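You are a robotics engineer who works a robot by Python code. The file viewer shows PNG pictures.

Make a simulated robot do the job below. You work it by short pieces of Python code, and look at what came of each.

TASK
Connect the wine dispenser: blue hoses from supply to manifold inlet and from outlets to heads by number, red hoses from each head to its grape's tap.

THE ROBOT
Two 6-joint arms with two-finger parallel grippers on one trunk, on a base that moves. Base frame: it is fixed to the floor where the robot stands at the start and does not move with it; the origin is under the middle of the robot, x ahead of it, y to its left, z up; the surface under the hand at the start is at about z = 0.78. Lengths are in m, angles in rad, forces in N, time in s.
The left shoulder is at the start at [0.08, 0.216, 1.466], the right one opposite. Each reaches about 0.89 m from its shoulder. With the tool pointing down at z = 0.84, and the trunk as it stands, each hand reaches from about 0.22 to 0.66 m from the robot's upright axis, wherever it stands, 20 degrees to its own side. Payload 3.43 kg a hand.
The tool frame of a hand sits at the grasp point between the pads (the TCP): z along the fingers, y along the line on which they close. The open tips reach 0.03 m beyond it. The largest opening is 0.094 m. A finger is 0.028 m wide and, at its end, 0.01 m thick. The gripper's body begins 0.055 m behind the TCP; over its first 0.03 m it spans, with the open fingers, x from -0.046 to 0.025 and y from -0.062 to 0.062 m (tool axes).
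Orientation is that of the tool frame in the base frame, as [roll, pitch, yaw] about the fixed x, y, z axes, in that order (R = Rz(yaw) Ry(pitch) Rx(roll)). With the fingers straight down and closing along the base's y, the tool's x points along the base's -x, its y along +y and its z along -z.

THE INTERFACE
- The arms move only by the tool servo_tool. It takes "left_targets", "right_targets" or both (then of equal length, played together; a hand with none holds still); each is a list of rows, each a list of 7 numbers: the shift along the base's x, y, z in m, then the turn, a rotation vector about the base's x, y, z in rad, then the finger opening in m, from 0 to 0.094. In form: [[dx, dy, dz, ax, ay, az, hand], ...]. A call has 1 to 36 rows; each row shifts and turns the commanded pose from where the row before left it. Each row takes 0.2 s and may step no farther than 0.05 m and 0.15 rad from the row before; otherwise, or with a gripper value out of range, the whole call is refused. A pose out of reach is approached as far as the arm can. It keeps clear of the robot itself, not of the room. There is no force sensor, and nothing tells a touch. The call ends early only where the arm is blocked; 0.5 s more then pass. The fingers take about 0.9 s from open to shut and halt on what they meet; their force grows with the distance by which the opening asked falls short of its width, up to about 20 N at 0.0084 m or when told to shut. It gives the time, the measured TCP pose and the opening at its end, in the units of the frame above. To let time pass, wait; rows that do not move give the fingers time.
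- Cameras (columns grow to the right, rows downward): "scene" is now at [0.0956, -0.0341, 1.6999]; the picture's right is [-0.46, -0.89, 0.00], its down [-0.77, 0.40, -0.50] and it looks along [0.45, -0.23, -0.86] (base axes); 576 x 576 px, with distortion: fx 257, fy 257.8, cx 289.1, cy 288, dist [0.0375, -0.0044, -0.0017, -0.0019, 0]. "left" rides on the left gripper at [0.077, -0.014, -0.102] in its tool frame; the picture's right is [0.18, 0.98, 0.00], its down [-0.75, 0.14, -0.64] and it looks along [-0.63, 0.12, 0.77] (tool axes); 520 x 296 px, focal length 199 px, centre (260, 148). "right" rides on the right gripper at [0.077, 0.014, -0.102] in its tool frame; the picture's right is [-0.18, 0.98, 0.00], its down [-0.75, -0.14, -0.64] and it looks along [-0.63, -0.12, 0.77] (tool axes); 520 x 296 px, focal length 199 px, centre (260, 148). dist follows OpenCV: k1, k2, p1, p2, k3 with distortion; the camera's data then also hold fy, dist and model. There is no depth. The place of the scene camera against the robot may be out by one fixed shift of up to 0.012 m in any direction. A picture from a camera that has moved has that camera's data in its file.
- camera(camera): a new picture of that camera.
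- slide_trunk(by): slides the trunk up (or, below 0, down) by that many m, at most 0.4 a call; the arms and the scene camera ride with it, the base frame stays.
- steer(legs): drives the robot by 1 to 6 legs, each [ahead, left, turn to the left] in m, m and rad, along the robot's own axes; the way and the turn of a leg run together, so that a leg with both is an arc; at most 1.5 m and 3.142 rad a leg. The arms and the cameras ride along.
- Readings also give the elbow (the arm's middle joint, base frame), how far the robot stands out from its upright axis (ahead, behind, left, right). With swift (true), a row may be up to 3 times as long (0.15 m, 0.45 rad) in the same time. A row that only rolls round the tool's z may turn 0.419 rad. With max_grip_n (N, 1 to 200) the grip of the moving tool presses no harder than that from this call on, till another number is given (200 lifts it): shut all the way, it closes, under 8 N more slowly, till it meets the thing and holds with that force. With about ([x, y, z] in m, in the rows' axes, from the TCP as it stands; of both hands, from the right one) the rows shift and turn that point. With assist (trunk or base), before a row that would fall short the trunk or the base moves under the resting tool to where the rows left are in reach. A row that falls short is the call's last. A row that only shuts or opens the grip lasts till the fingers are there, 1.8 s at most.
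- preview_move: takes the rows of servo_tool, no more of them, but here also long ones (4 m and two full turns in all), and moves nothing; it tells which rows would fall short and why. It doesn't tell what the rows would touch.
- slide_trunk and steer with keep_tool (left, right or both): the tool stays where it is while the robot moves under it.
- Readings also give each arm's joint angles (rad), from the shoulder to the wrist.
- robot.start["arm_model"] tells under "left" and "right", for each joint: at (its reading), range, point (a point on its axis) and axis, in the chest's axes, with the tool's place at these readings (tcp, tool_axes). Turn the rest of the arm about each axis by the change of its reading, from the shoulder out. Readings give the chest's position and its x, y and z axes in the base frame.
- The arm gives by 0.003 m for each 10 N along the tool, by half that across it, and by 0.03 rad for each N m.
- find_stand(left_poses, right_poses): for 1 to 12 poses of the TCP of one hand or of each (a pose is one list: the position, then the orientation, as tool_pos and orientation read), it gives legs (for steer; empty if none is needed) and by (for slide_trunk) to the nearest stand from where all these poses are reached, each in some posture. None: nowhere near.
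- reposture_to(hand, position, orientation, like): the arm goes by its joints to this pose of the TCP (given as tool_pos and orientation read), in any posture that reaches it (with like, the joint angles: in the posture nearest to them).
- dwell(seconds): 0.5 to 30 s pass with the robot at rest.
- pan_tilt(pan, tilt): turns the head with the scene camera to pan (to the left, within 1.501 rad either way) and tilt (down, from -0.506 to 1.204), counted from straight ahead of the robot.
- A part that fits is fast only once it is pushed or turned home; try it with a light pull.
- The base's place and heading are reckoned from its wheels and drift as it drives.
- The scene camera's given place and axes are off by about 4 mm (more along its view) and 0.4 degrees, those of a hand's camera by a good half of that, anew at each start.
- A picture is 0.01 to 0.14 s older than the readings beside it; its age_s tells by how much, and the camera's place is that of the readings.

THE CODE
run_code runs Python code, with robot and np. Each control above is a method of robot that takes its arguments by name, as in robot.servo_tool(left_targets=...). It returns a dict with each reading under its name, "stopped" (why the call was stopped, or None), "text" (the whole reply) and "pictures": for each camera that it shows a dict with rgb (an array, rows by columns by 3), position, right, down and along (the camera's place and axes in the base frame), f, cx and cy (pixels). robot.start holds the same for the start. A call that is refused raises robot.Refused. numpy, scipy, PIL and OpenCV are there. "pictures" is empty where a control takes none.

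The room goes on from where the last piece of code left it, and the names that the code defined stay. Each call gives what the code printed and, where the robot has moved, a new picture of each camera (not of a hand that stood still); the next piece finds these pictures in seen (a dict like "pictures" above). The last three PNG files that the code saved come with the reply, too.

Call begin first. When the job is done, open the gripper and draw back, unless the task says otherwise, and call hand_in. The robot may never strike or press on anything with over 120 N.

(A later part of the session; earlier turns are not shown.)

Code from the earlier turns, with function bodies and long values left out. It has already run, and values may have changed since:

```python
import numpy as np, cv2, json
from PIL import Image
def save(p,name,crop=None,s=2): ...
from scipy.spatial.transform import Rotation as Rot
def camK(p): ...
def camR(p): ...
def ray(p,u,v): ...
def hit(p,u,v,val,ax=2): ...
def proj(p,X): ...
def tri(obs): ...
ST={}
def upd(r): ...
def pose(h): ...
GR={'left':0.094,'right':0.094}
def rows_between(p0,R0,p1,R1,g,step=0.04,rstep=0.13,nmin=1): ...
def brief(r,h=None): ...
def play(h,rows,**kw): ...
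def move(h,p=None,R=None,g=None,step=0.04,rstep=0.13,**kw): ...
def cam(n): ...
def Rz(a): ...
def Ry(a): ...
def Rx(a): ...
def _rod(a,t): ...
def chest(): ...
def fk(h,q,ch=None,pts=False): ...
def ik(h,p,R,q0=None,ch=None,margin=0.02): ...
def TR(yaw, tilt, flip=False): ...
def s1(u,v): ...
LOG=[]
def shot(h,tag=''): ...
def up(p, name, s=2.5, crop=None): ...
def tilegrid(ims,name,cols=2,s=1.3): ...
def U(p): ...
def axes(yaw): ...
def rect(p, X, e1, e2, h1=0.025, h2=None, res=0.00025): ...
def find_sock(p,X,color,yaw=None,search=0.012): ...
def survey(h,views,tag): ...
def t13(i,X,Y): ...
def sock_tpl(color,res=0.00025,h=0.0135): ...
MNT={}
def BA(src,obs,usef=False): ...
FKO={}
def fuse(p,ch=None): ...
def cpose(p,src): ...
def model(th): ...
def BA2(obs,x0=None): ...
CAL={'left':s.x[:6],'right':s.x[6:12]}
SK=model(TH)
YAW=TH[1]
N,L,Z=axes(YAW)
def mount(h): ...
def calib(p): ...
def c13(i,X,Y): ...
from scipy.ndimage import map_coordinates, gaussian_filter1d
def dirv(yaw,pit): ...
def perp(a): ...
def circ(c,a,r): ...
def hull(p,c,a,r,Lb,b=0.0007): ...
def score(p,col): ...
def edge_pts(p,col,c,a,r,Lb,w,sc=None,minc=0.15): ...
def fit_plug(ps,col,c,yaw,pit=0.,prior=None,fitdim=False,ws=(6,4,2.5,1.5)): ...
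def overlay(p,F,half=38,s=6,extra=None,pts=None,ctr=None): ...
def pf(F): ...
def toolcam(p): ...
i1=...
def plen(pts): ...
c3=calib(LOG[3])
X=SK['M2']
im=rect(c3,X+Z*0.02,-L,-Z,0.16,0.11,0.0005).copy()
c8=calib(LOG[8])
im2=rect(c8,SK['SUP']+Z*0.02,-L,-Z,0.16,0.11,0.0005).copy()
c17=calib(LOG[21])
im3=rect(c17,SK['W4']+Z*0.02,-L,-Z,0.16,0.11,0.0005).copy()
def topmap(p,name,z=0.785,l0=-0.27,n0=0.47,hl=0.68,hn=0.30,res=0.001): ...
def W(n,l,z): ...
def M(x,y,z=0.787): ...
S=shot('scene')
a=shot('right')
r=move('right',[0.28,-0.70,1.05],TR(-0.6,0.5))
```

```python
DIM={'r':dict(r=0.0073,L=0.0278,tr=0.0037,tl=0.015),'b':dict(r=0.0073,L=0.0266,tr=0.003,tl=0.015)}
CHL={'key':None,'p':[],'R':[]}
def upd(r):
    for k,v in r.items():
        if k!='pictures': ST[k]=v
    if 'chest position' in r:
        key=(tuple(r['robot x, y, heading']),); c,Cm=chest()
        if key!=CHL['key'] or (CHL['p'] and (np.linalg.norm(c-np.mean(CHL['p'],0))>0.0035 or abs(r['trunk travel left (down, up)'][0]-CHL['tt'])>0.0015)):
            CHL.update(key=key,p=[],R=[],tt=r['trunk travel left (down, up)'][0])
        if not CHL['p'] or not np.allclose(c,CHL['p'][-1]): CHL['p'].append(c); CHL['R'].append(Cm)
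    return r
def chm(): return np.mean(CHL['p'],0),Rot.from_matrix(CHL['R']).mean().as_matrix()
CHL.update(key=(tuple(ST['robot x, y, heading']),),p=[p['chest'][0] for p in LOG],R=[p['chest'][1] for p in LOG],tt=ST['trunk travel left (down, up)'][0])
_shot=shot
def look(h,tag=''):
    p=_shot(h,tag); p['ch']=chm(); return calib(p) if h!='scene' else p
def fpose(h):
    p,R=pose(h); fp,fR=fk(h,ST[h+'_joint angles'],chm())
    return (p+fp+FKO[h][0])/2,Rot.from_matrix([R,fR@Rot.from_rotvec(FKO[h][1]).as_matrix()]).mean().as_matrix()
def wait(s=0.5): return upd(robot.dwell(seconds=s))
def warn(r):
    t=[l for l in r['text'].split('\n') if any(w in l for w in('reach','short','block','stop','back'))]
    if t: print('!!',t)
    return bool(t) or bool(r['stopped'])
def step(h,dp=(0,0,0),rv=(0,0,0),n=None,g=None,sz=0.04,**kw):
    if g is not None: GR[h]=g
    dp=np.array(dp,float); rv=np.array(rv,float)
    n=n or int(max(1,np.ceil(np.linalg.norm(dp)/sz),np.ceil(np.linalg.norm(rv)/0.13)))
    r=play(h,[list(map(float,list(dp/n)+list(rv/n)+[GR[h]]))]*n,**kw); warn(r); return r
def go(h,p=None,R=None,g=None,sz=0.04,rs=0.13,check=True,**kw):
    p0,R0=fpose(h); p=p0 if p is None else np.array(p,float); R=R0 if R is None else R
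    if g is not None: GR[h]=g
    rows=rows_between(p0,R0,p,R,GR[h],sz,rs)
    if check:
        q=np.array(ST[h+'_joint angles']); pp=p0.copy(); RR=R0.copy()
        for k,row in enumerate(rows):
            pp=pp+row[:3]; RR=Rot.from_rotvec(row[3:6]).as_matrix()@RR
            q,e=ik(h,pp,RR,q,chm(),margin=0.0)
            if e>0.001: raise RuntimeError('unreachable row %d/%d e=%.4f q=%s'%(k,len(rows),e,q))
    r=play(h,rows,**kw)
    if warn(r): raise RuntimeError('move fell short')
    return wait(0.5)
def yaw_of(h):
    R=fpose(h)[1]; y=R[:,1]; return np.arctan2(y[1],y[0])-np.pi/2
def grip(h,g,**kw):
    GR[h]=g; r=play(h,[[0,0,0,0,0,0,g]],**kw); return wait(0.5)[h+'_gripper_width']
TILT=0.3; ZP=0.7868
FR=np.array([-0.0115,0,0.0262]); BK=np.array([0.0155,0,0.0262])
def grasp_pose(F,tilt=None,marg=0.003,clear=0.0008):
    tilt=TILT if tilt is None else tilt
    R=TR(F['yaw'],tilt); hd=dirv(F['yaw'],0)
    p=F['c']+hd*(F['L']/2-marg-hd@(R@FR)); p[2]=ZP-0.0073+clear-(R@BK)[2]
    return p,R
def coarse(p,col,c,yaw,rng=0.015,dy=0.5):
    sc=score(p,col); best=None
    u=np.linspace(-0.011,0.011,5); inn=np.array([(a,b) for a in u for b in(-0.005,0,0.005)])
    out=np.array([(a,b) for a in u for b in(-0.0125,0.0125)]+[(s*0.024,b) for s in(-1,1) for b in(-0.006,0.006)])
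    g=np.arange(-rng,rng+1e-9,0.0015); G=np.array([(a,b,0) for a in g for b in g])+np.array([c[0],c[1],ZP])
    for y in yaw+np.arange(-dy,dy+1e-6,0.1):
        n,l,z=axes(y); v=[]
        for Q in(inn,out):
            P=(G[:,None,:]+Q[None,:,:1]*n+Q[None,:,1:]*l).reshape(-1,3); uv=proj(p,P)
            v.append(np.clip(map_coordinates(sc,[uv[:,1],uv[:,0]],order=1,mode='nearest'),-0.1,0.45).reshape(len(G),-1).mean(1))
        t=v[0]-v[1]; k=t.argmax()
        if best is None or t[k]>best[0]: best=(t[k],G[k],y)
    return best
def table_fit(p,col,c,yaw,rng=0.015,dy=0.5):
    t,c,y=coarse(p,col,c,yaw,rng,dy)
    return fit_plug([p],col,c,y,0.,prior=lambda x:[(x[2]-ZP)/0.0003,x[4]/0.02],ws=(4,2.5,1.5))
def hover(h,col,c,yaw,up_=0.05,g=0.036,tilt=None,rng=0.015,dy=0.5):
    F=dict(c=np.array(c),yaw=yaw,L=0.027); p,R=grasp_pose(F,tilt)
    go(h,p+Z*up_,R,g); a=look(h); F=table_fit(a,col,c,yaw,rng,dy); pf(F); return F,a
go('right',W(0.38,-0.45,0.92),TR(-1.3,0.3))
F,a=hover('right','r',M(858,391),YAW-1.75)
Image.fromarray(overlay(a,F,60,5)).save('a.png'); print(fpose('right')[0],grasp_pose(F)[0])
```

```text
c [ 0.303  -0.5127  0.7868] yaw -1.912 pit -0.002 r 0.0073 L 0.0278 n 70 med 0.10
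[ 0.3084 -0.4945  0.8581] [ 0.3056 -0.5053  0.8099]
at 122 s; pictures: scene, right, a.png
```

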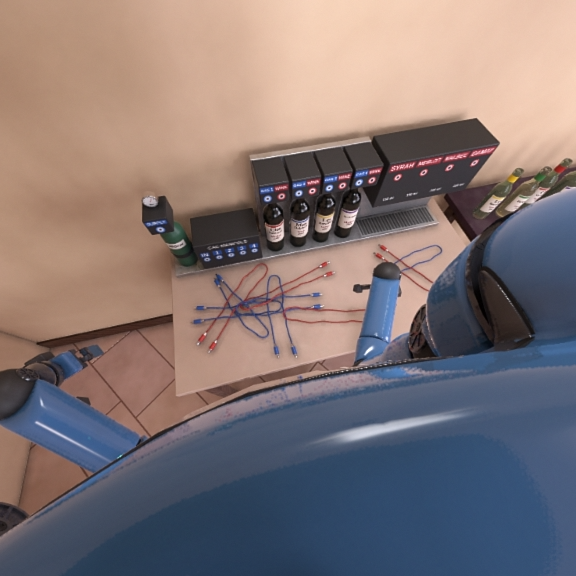

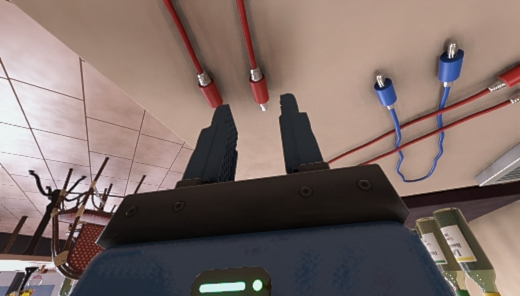

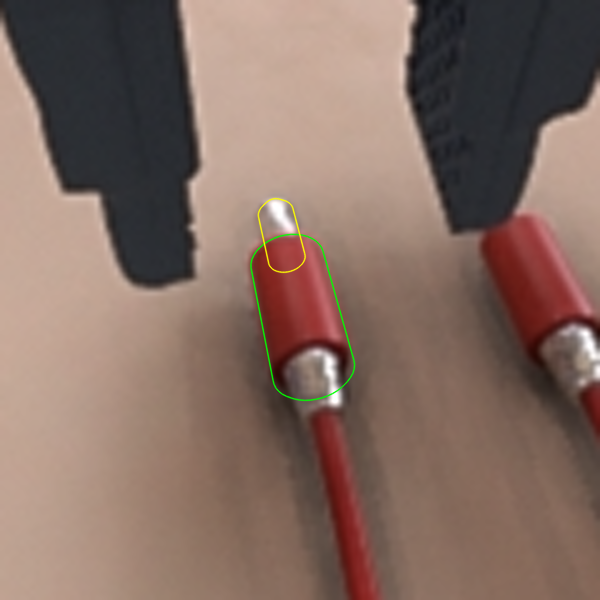

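```python
def rotv(R1,R0): return Rot.from_matrix(R1@R0.T).as_rotvec()
def descend(h,F,g=0.030,tilt=None,marg=0.003,clear=0.0008):
    p,R=grasp_pose(F,tilt,marg,clear); go(h,p+Z*0.022,R,g); a=look(h)
    F2=fit_plug([a],F['col'],F['c'],F['yaw'],0.,prior=lambda x:[(x[2]-ZP)/0.0003,x[4]/0.02],ws=(3,2,1.5)); pf(F2)
    if np.linalg.norm(F2['c']-F['c'])>0.004 or abs(F2['yaw']-F['yaw'])>0.12: print('second fit differs'); return F2,a,None
    p,R=grasp_pose(F2,tilt,marg,clear)
    step(h,p-a['ftp'],rotv(R,a['ftR']),n=3); wait(0.5); b=look(h); print('err',b['ftp']-p,rotv(b['ftR'],R))
    return F2,a,b
F2,a,b=descend('right',F)
w=grip('right',0.0); print('w',w); c=look('right'); print(c['ftp']-b['ftp'])
step('right',Z*0.03,n=3); wait(0.5); d=look('right'); print(ST['right_gripper_width'])
def carry(F,a,b):
    # plug pose F moved with the hand from picture a to picture b
    Rr=b['ftR']@a['ftR'].T; G=dict(F); G['c']=Rr@(F['c']-a['ftp'])+b['ftp']; G['a']=Rr@F['a']; G['yaw']=np.arctan2(G['a'][1],G['a'][0]); G['pit']=np.arcsin(G['a'][2]); return G
tilegrid([overlay(a,F2),overlay(b,F2),overlay(c,F2),overlay(d,carry(F2,b,d))],'a.png',2,1)
```

```text
c [ 0.3031 -0.5125  0.7868] yaw -1.913 pit -0.001 r 0.0073 L 0.0278 n 77 med 0.15
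err [-0.0001 -0.0017  0.0027] [-0.0003 -0.0012  0.0043]
w 0.0137
[ 0.0001  0.0004 -0.0001]
0.0136
at 127 s; pictures: scene, right, a.png
```

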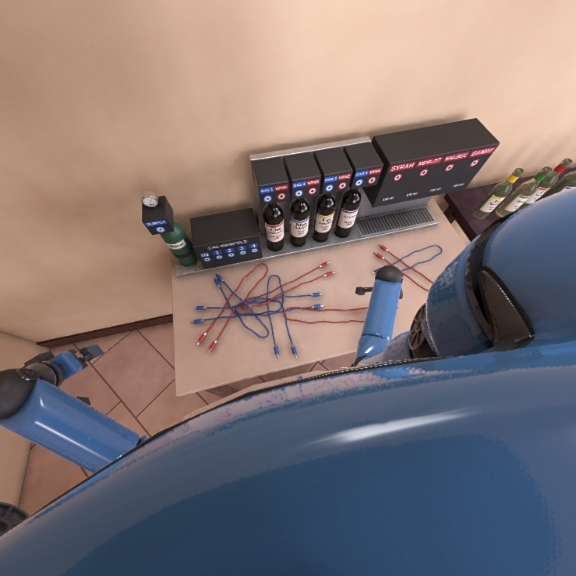

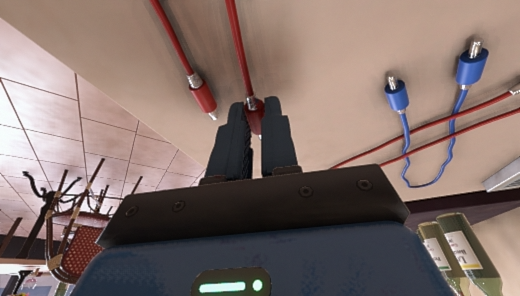

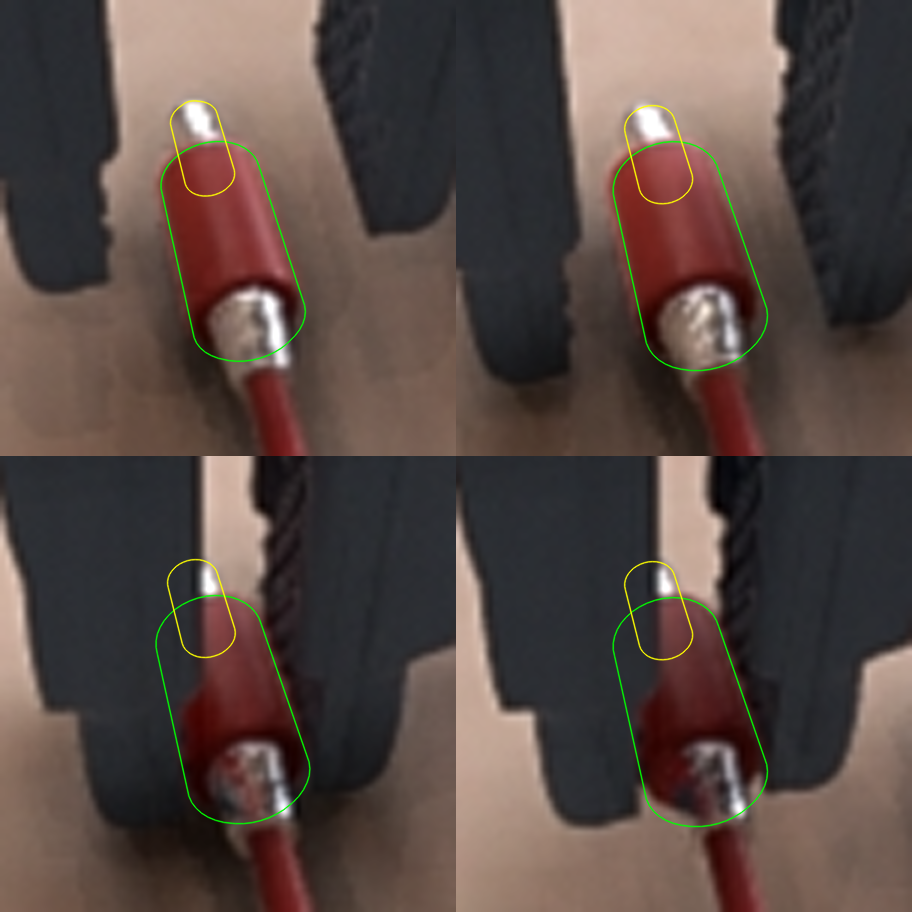

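```python
print(a['ftp'],b['ftp'],c['ftp'],d['ftp'],grasp_pose(F2)[0])
print([rotv(x['ftR'],grasp_pose(F2)[1]) for x in(a,b,c,d)])
Fh=carry(F2,b,d); dref=d
go('right',W(0.42,-0.42,0.95),TR(YAW,0.3)); e=look('right'); G=carry(Fh,dref,e)
def aim(h,X,yaw,tilt,dist,v=60,roll=0):
    # tool pose that puts X at picture row v, middle column, at that distance
    R=TR(yaw,tilt)@Rz(roll); t,Rm=mount(h); d=np.array([0,(v-148)/199.3,1.]); d/=np.linalg.norm(d)
    return np.array(X)-R@(t+Rm@d*dist),R
p,R=aim('left',G['c'],YAW-np.pi/2,1.25,0.24,75); print(p,ik('left',p,R))
go('left',W(0.45,0.0,1.05),TR(-0.8,0.8)); go('left',p,R); f=look('left'); brief(ST,'left')
tilegrid([overlay(e,G,60,5),overlay(f,G,50,6)],'a.png',2,1)
```

```text
[ 0.3071 -0.5046  0.8307] [ 0.3056 -0.5069  0.8126] [ 0.3057 -0.5065  0.8125] [ 0.3038 -0.5063  0.8404] [ 0.3057 -0.5052  0.8099]
[array([ 0.0028,  0.0017, -0.0018]), array([-0.0003, -0.0012,  0.0043]), array([ 0.0005, -0.0006,  0.0042]), array([-0.0009, -0.0011,  0.0043])]
[ 0.3738 -0.3707  0.9618] (array([-0.8827,  0.591 ,  0.    ,  0.578 ,  1.5082, -0.7929, -1.8246]), np.float64(2.5297987381449055e-09))
left [ 0.3697 -0.3692  0.967 ] [-3.132  1.254  1.417] w 0.0939 q [-0.885, 0.553, 0.0, 0.665, 1.464, -0.801, -1.758]
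t 137.0 stopped None
at 137 s; pictures: scene, right, left, a.png
```

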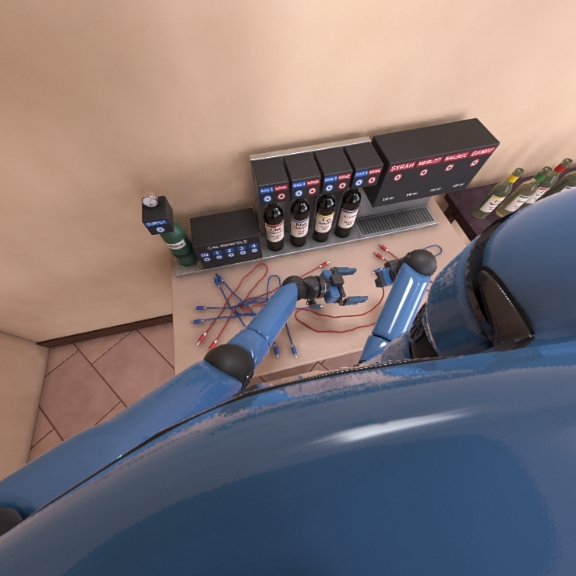

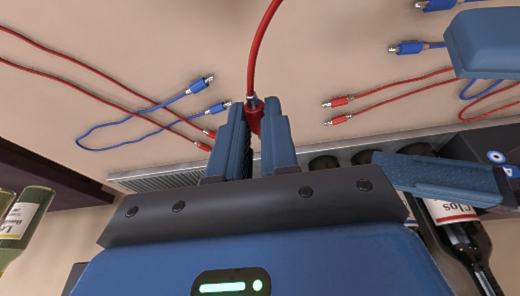

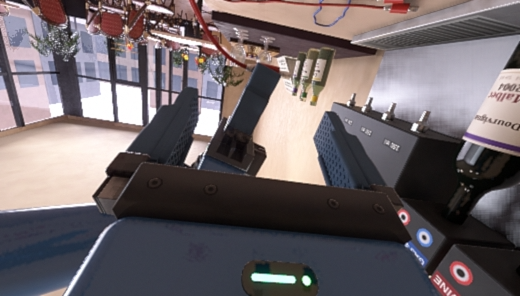

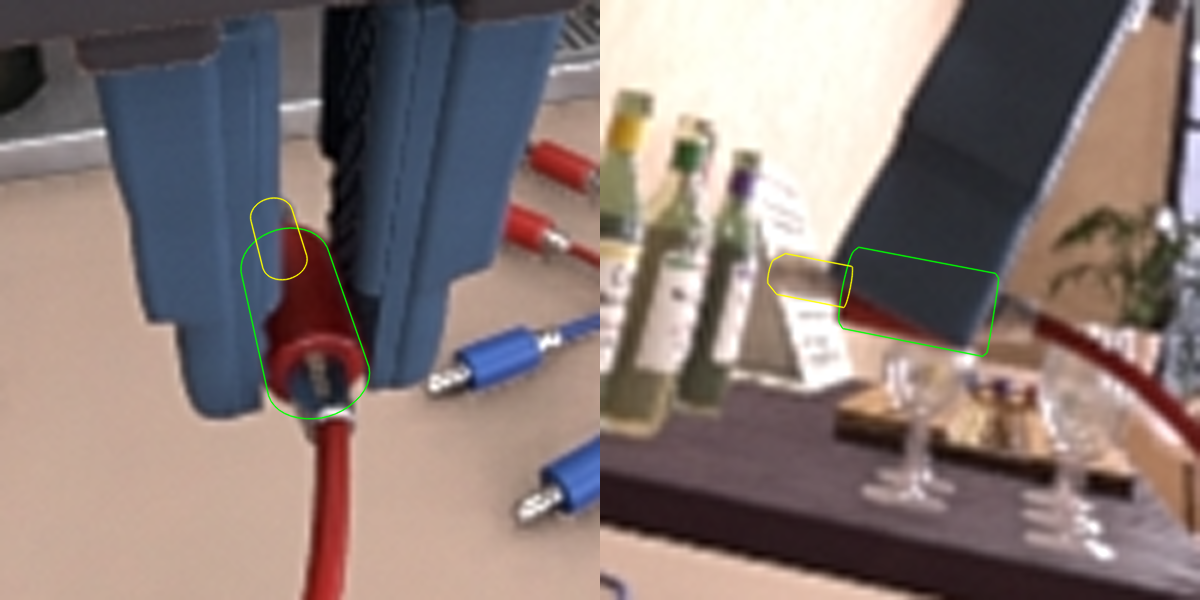

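```python
FR=np.array([-0.014,0,0.030]); BK=np.array([0.014,0,0.030])
go('left',W(0.45,0.05,1.02),TR(-0.3,0.5))
def zg(tilt=None,clear=0.001):
    return ZP-0.0073+clear-(TR(0,TILT if tilt is None else tilt)@BK)[2]
go('right',W(0.34,-0.55,0.88),TR(YAW-1.4,0.3))
go('right',W(0.335,-0.65,0.84),TR(YAW-1.4,0.3)); g1=look('right')
go('right',W(0.335,-0.65,zg()+0.0015),TR(YAW-1.4,0.3),sz=0.01)
grip('right',0.034); step('right',Z*0.08)
go('right',W(0.35,-0.72,1.02),TR(-0.8,0.4)); go('left',[0.42,0.36,1.05],TR(0.3,0.5))
S=look('scene'); topmap(S,'b.png')
tilegrid([overlay(d,carry(Fh,dref,d)),overlay(e,G),overlay(g1,carry(Fh,dref,g1))],'a.png',3,1)
```

```text
at 154 s; pictures: scene, right, left, b.png, a.png
```

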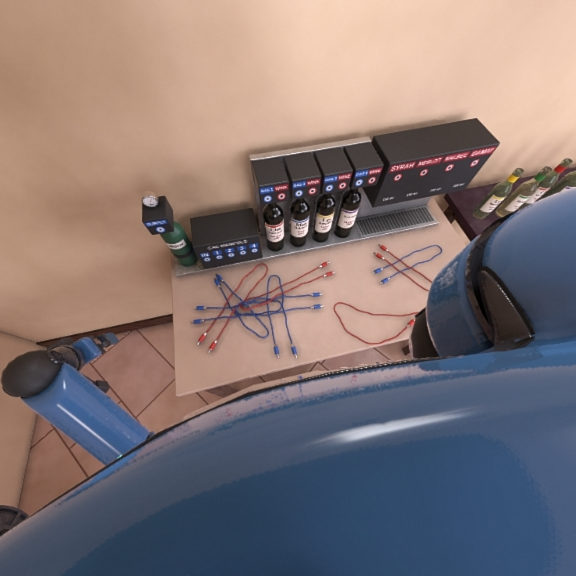

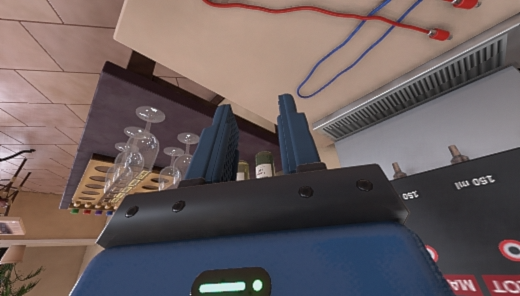

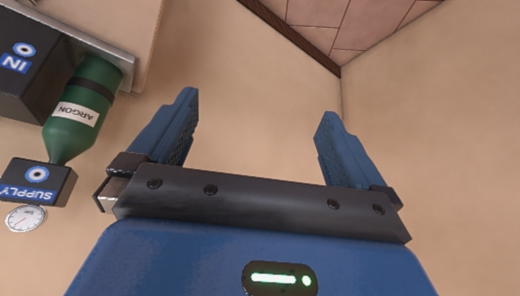

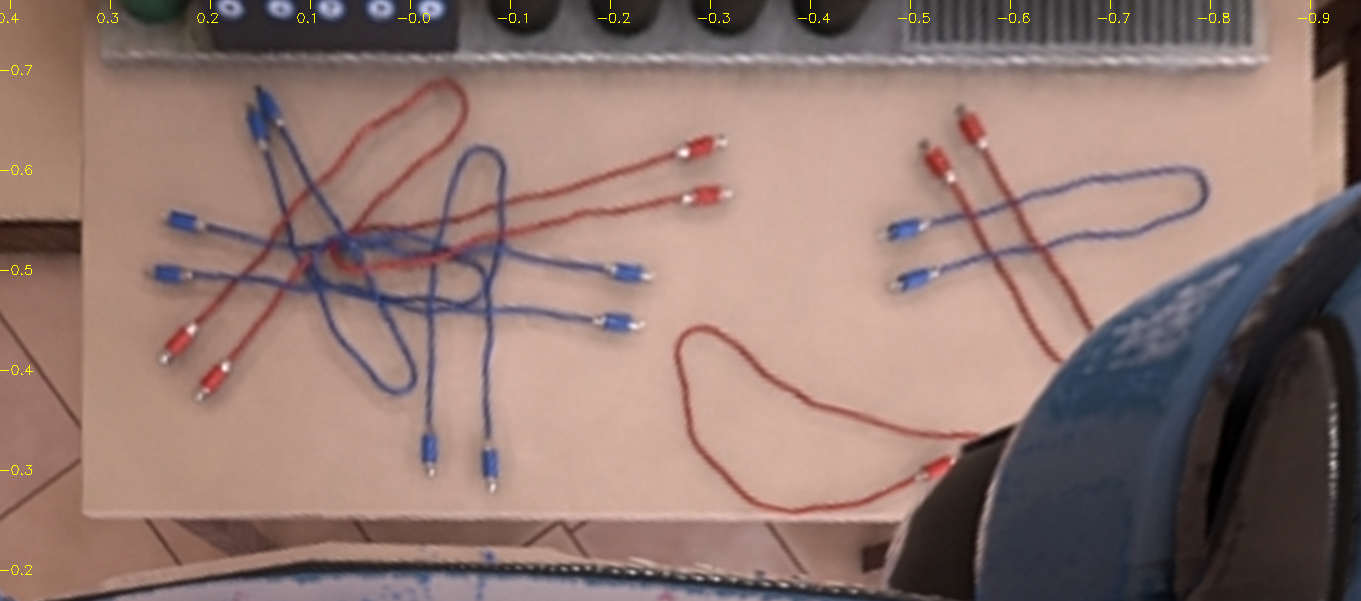

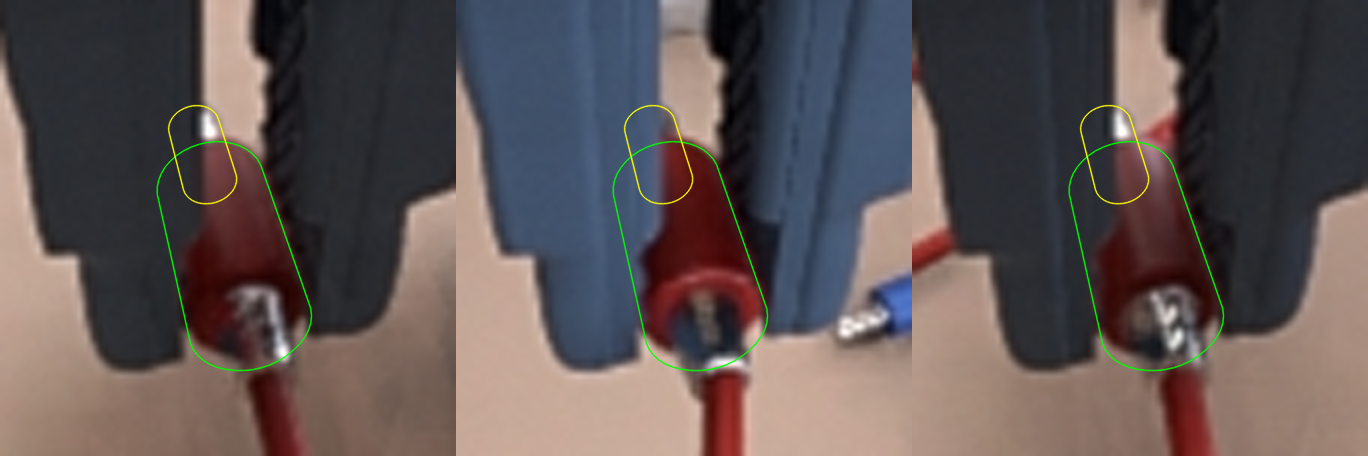

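```python
def localmap(p,n0,l0,z=0.786,hl=0.12,hn=0.10,res=0.0004,grid=0.02):
    im=rect(p,W(n0,l0,z),-L,-N,hl,hn,res).copy()
    for v in np.arange(np.ceil((l0-hl)/grid),(l0+hl)/grid)*grid:
        x=int(round((l0+hl-v)/res)); cv2.line(im,(x,0),(x,6),(255,255,0),1); cv2.putText(im,'%.2f'%v,(x-17,18),0,0.38,(255,255,0),1)
    for v in np.arange(np.ceil((n0-hn)/grid),(n0+hn)/grid)*grid:
        y=int(round((n0+hn-v)/res)); cv2.line(im,(0,y),(6,y),(255,255,0),1); cv2.putText(im,'%.2f'%v,(8,y+4),0,0.38,(255,255,0),1)
    return im
tilegrid([localmap(calib(LOG[i]),0.51,0.03,0.788) for i in(34,33,30,35)],'a.png',2,1.1)
```

```text
at 154 s; pictures: a.png
```

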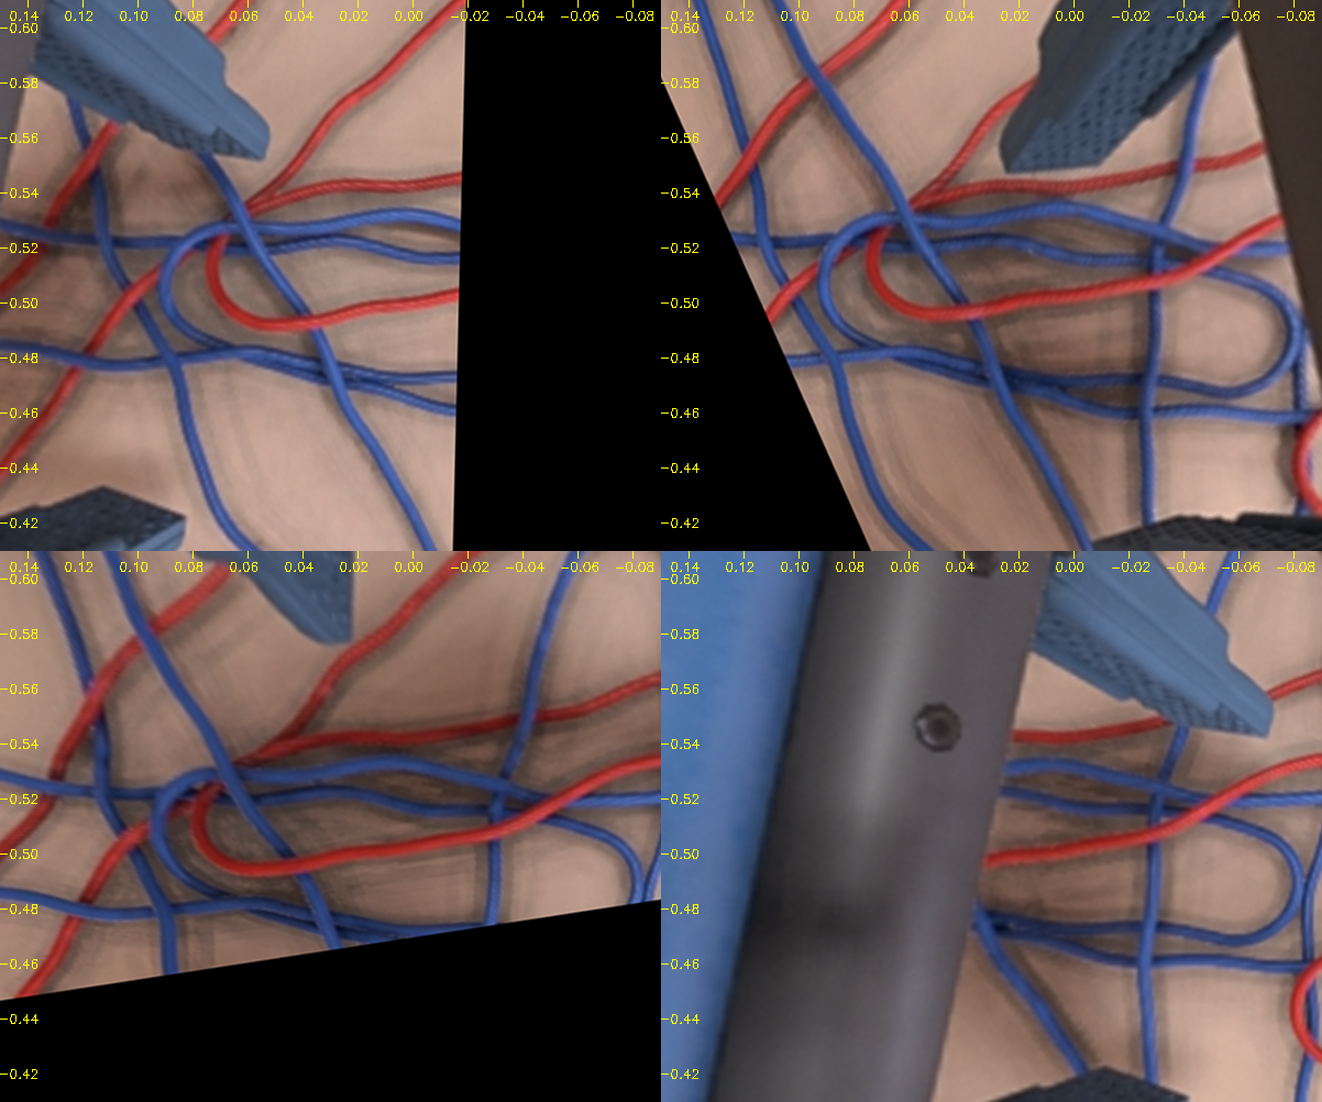

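```python
def trunk(by,**kw):
    r=upd(robot.slide_trunk(by=by,**kw)); warn(r); wait(0.5); print('chest z',ST['chest position'][2],ST['trunk travel left (down, up)'])
go('left',W(0.47,0.25,1.05),TR(0.6,0.3))
trunk(-0.10)
yh=YAW+np.pi/2+0.17
go('left',W(0.501,0.005,0.87),TR(yh,0.0),g=0.015)
go('left',W(0.501,0.005,0.835),TR(yh,0.0)); a=look('left'); print(a['ftp']@N,a['ftp']@L,a['ftp'][2])
save(U(a),'a.png',(160,120,360,296),5)
```

```text
chest z 1.3647 [-0.697, 0.143]
0.5000548298785021 0.005799704135627959 0.8344240678437331
at 163 s; pictures: scene, right, left, a.png
```

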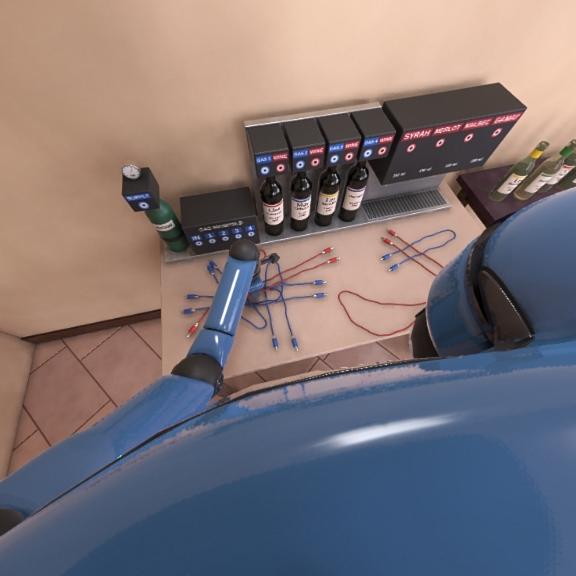

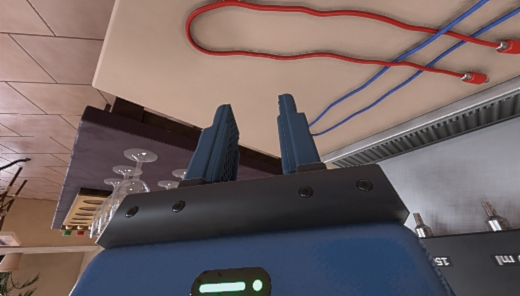

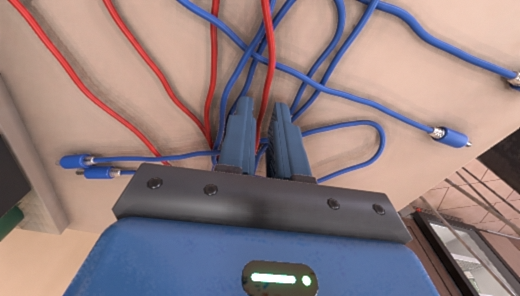

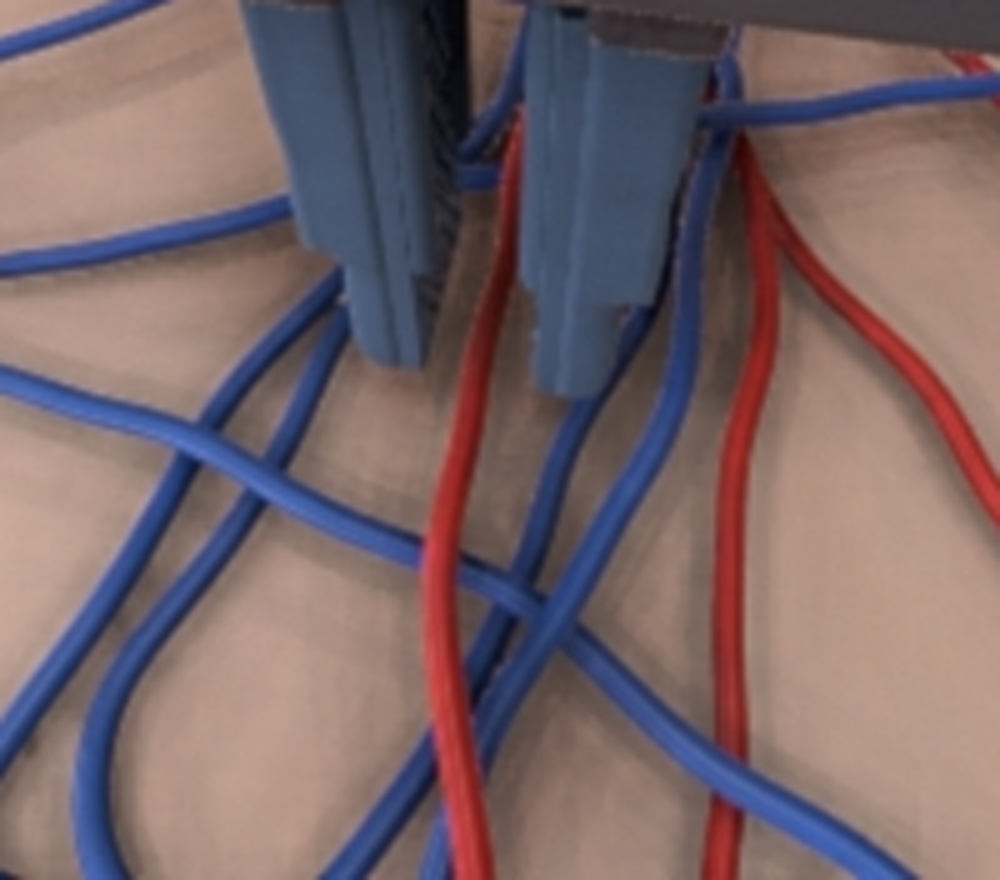

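```python
step('left',W(0.501,0.005,0.8155)-a['ftp'],n=3); wait(0.5)
print('w',grip('left',0.0))
step('left',Z*0.02,n=2); a=look('left')
go('left',W(0.50,0.22,0.845),sz=0.02); b=look('left'); S=look('scene'); topmap(S,'b.png'); print(ST['left_gripper_width'])
```

```text
w 0.0043
0.0043
at 170 s; pictures: scene, left, b.png
```

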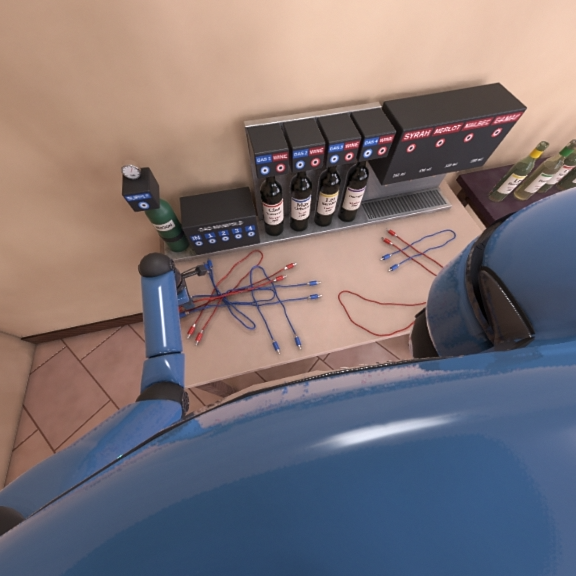

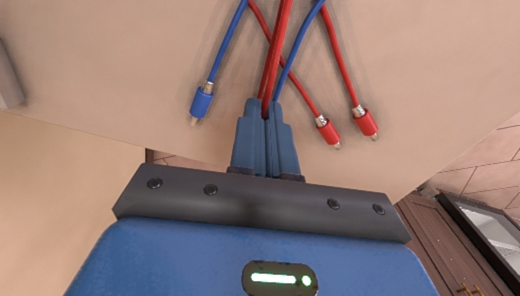

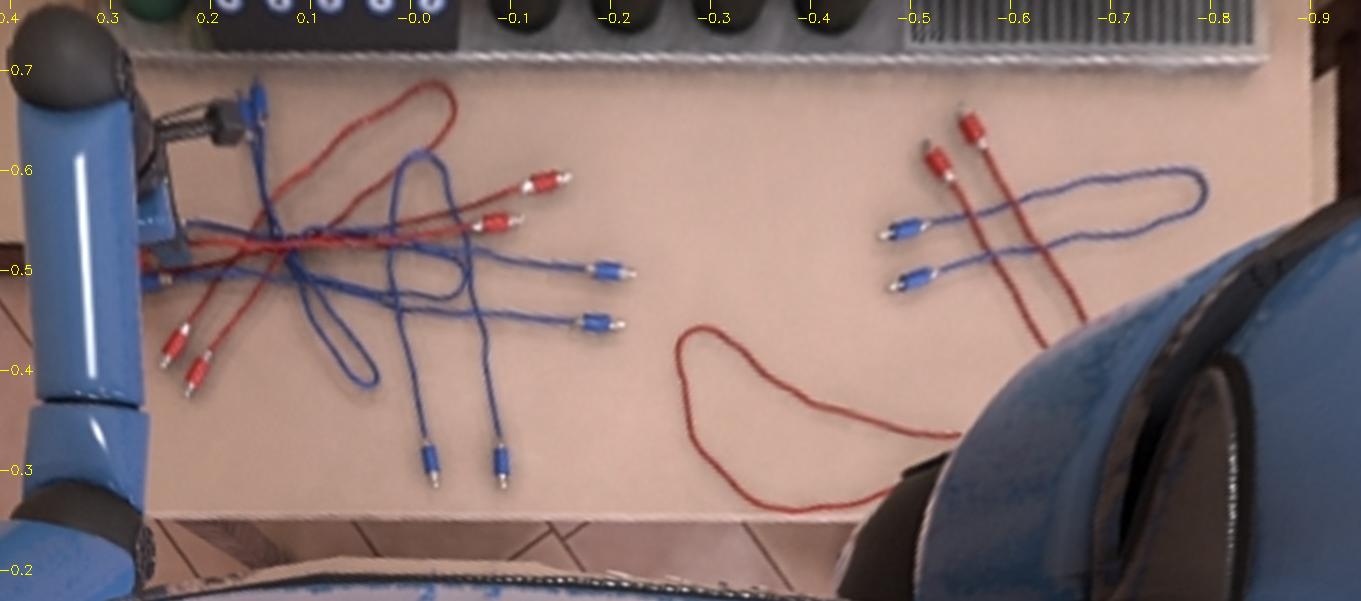

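```python
def tm(p,z=0.785,l0=-0.27,n0=0.47,hl=0.68,hn=0.30,res=0.001):
    topmap(p,'/tmp/t.png',z,l0,n0,hl,hn,res); return np.array(Image.open('/tmp/t.png'))
upd(robot.pan_tilt(pan=-0.15,tilt=1.1))
go('left',W(0.50,0.33,0.86),sz=0.02); S1_=look('scene')
go('left',W(0.50,0.42,0.88),sz=0.02); S2_=look('scene'); print(ST['left_gripper_width'])
tilegrid([tm(x,l0=0.08,hl=0.34,hn=0.26,res=0.001) for x in(S1_,S2_)],'b.png',2,1)
```

```text
0.0043
at 175 s; pictures: scene, left, t.png, b.png
```

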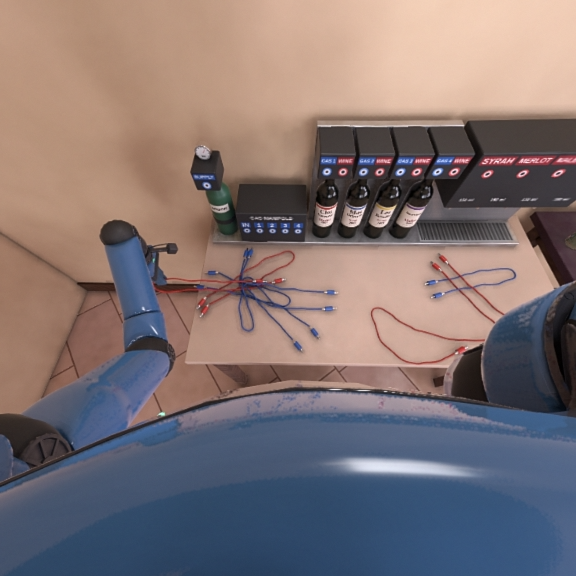

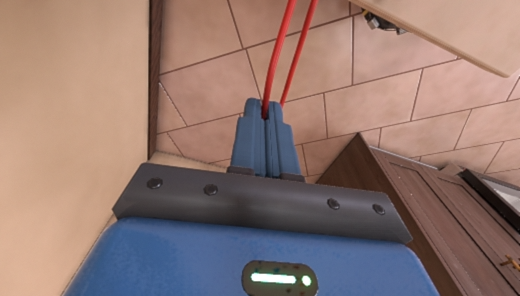

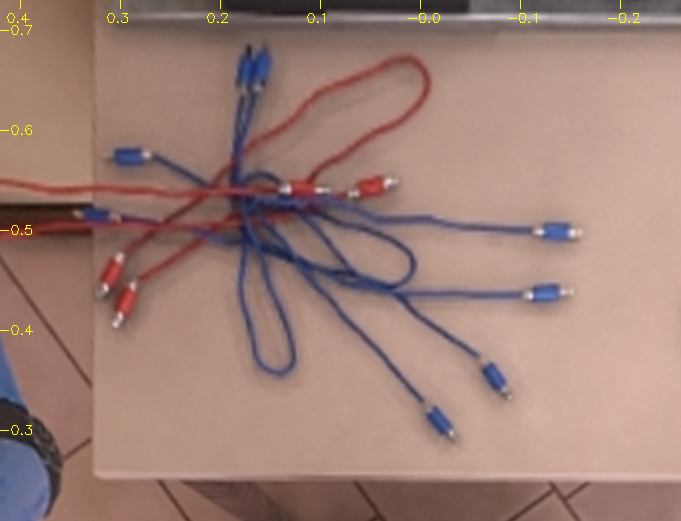

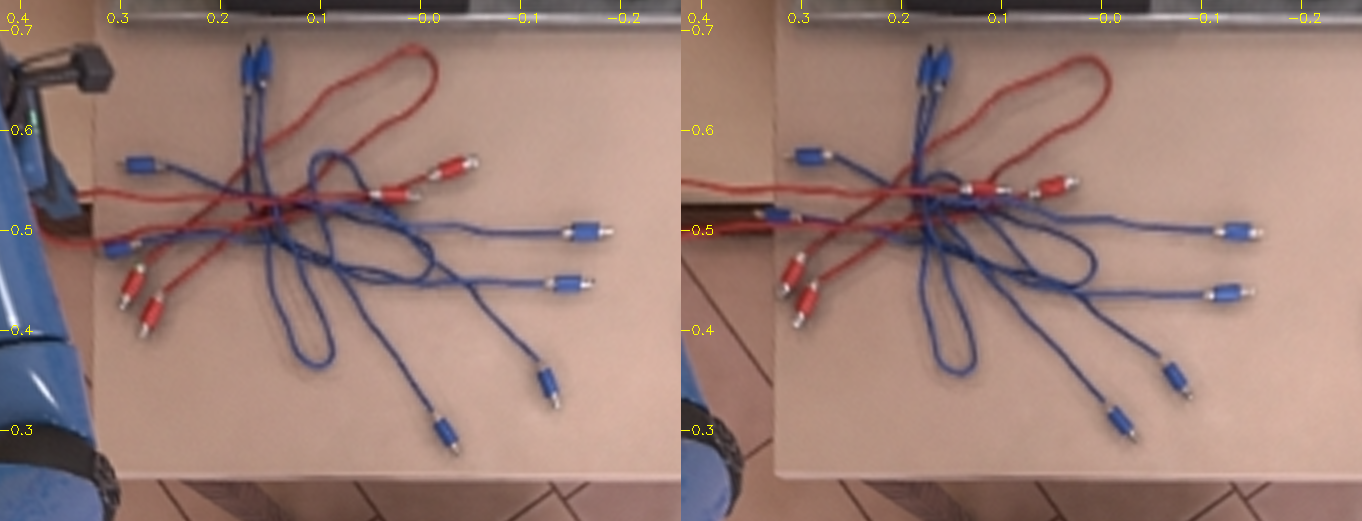

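```python
def tm(p,z=0.785,l0=-0.27,n0=0.47,hl=0.68,hn=0.30,res=0.001):
    im=rect(p,W(n0,l0,z),-L,-N,hl,hn,res).copy()
    for v in np.arange(-1.0,0.6,0.1):
        x=int(round((l0+hl-v)/res))
        if 0<=x<im.shape[1]: cv2.line(im,(x,0),(x,8),(255,255,0),1); cv2.putText(im,'%.1f'%v,(x-14,22),0,0.45,(255,255,0),1)
    for v in np.arange(0.1,0.9,0.1):
        y=int(round((n0+hn-v)/res))
        if 0<=y<im.shape[0]: cv2.line(im,(0,y),(8,y),(255,255,0),1); cv2.putText(im,'%.1f'%v,(10,y+4),0,0.45,(255,255,0),1)
    return im
def fwd(phi): return Rot.from_rotvec(-phi*L).as_matrix()
R0=TR(yh,0)
go('left',W(0.50,0.36,0.97),fwd(0.3)@R0,sz=0.03)
trunk(0.10,keep_tool='left')
go('left',W(0.51,0.24,1.06),fwd(0.6)@R0,sz=0.03)
go('left',W(0.51,0.15,1.09),fwd(0.7)@R0,sz=0.03); S1_=look('scene')
go('left',W(0.51,0.14,1.20),fwd(1.0)@R0,sz=0.02); S2_=look('scene')
tilegrid([x['rgb'][170:390,130:380] for x in(S1_,S2_)],'b.png',2,2.7)
```

```text
chest z 1.464 [-0.797, 0.043]
at 187 s; pictures: scene, right, left, b.png
```

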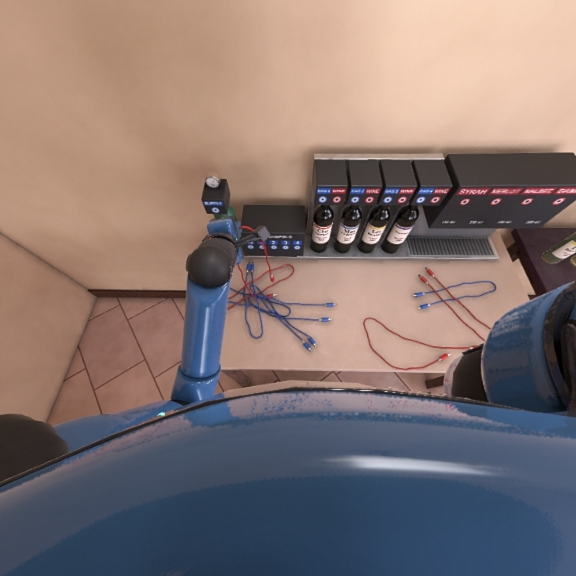

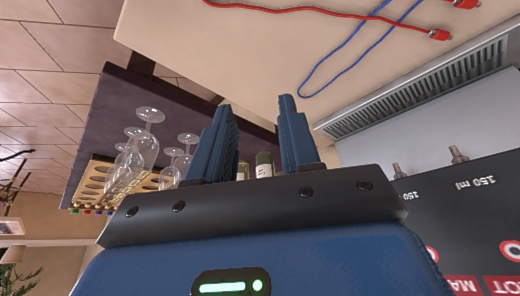

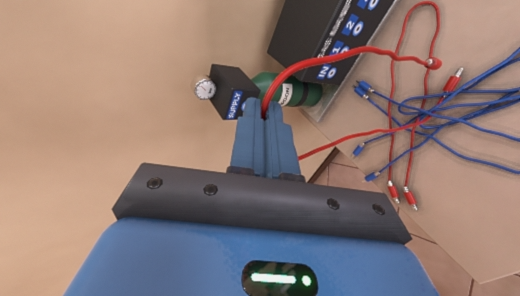

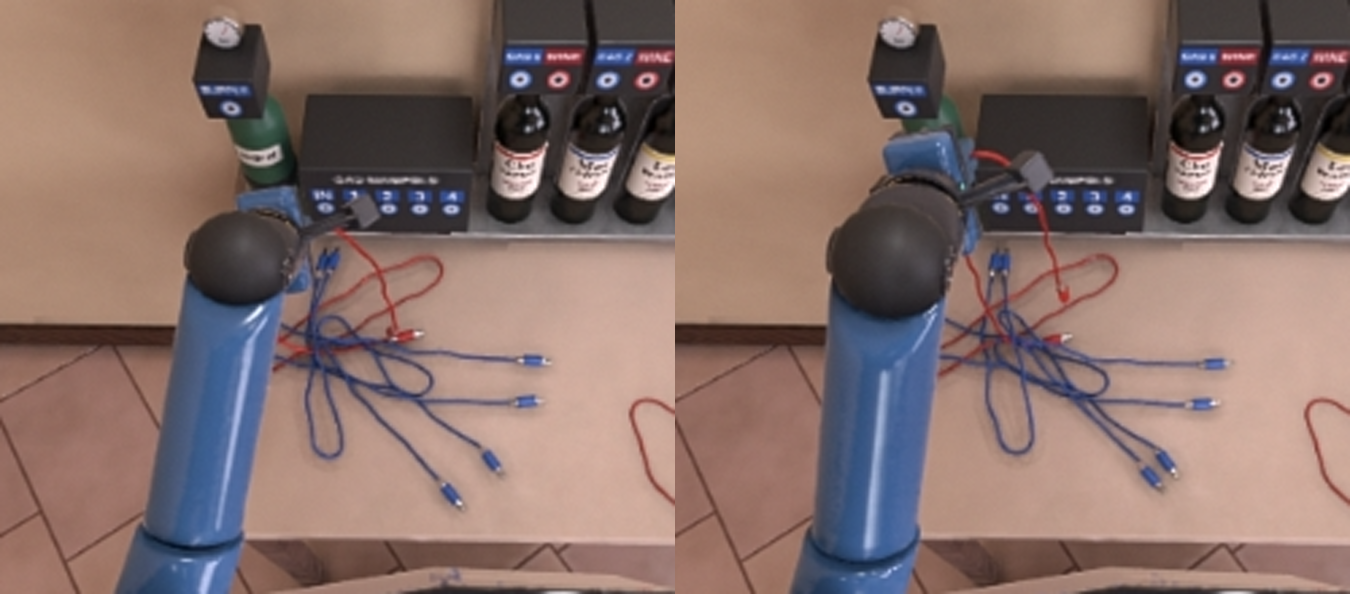

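```python
p,R=aim('right',W(0.52,0.12,0.83),YAW+1.3,0.8,0.38,75); print(p@N,p@L,p[2])
go('right',W(0.42,-0.35,1.0),TR(0.3,0.6)); go('right',p,R); a=look('right')
go('left',W(0.51,0.14,1.27),fwd(1.2)@R0,sz=0.02); b=look('right')
go('left',W(0.51,0.14,1.34),fwd(1.4)@R0,sz=0.02); c=look('right')
tilegrid([U(x)[110:296,130:390] for x in(a,b,c)],'b.png',2,2.6)
```

```text
0.4550963610272849 -0.08550465081547745 0.9713886580675805
at 200 s; pictures: scene, right, left, b.png
```

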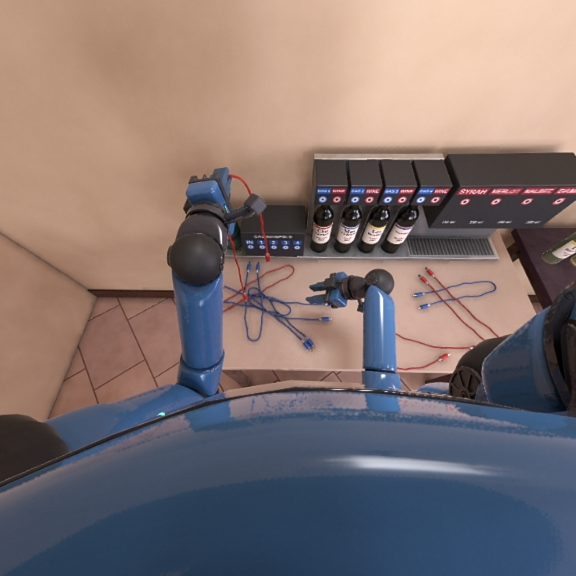

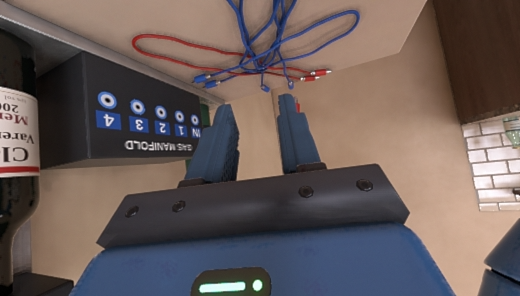

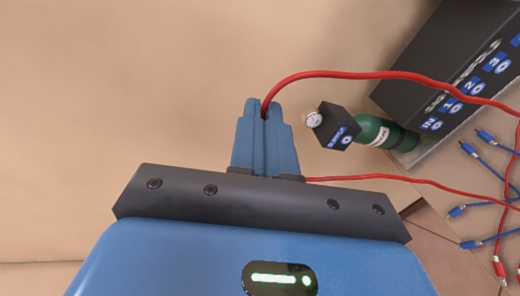

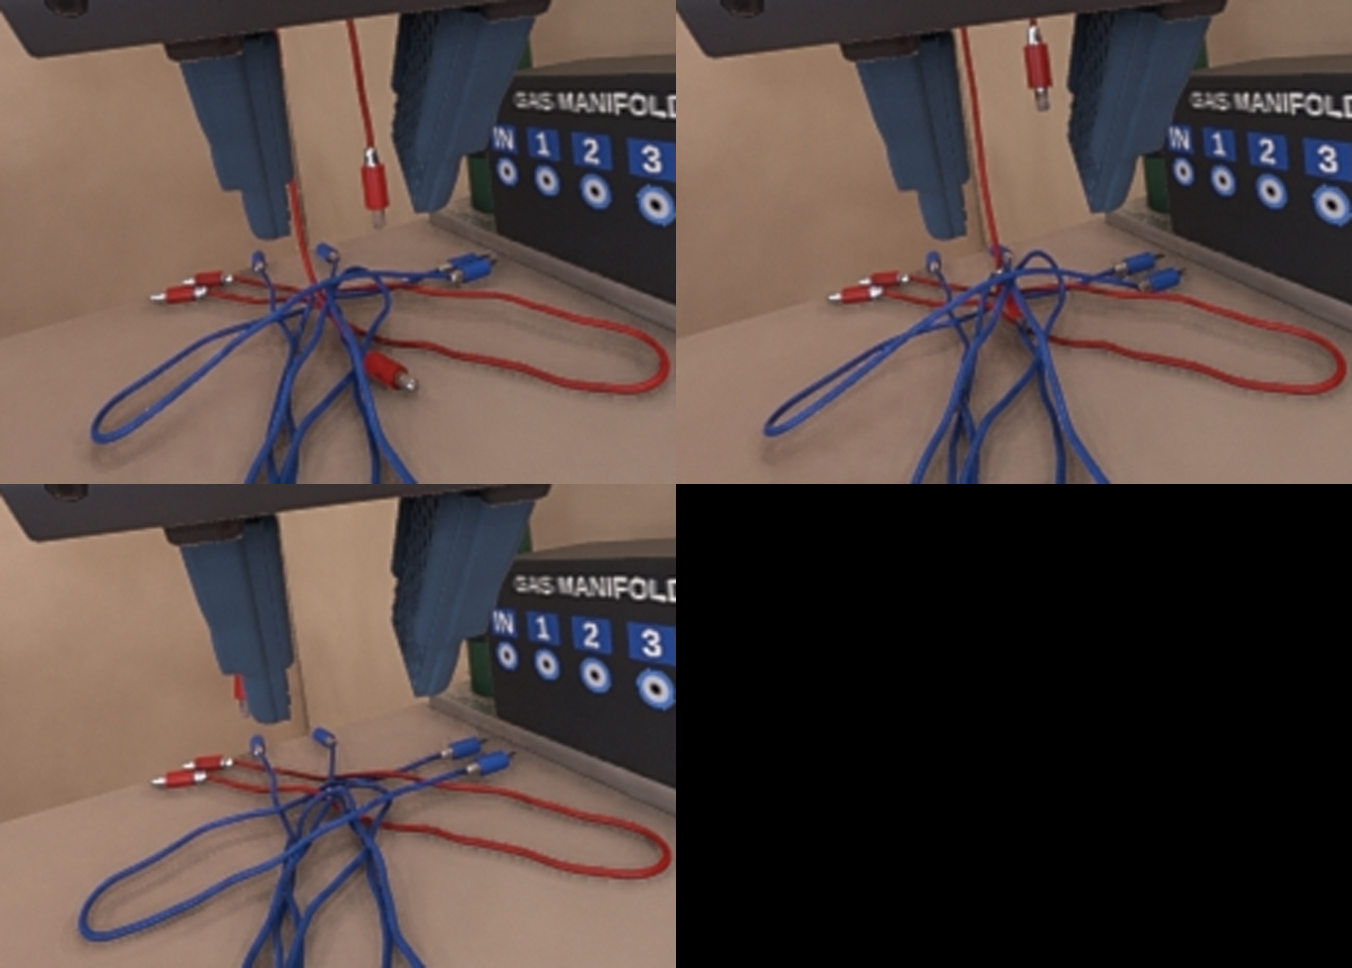

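```python
go('right',W(0.42,-0.40,1.0),TR(0.0,0.5)); go('right',W(0.30,-0.76,1.05),TR(-0.9,0.5))
def wz(a): return Rot.from_rotvec(a*Z).as_matrix()
go('left',W(0.50,-0.15,1.35),wz(-0.6)@fwd(1.4)@R0,sz=0.02)
go('left',W(0.49,-0.40,1.33),wz(-0.9)@fwd(1.3)@R0,sz=0.02); wait(1.5)
go('left',W(0.49,-0.40,1.24),wz(-0.9)@fwd(1.1)@R0,sz=0.02)
go('left',W(0.49,-0.36,1.10),wz(-0.9)@fwd(0.9)@R0,sz=0.02); brief(ST,'left')
S=look('scene'); Image.fromarray(tm(S)).save('b.png')
```

```text
!! ["left hand out of reach, approached as far as the arm can: row 5 (row 5: the arm would meet the robot's body; short by 0.014 m and 0.017 rad)"]
Traceback (most recent call last):
  File "code34", line 5, in <module>
    go('left',W(0.49,-0.40,1.33),wz(-0.9)@fwd(1.3)@R0,sz=0.02); wait(1.5)
    ~~^^^^^^^^^^^^^^^^^^^^^^^^^^^^^^^^^^^^^^^^^^^^^^^^^^^^^^^^
  File "code24", line 42, in go
    if warn(r): raise RuntimeError('move fell short')
                ^^^^^^^^^^^^^^^^^^^^^^^^^^^^^^^^^^^^^
RuntimeError: move fell short
at 217 s; pictures: scene, right, left
```

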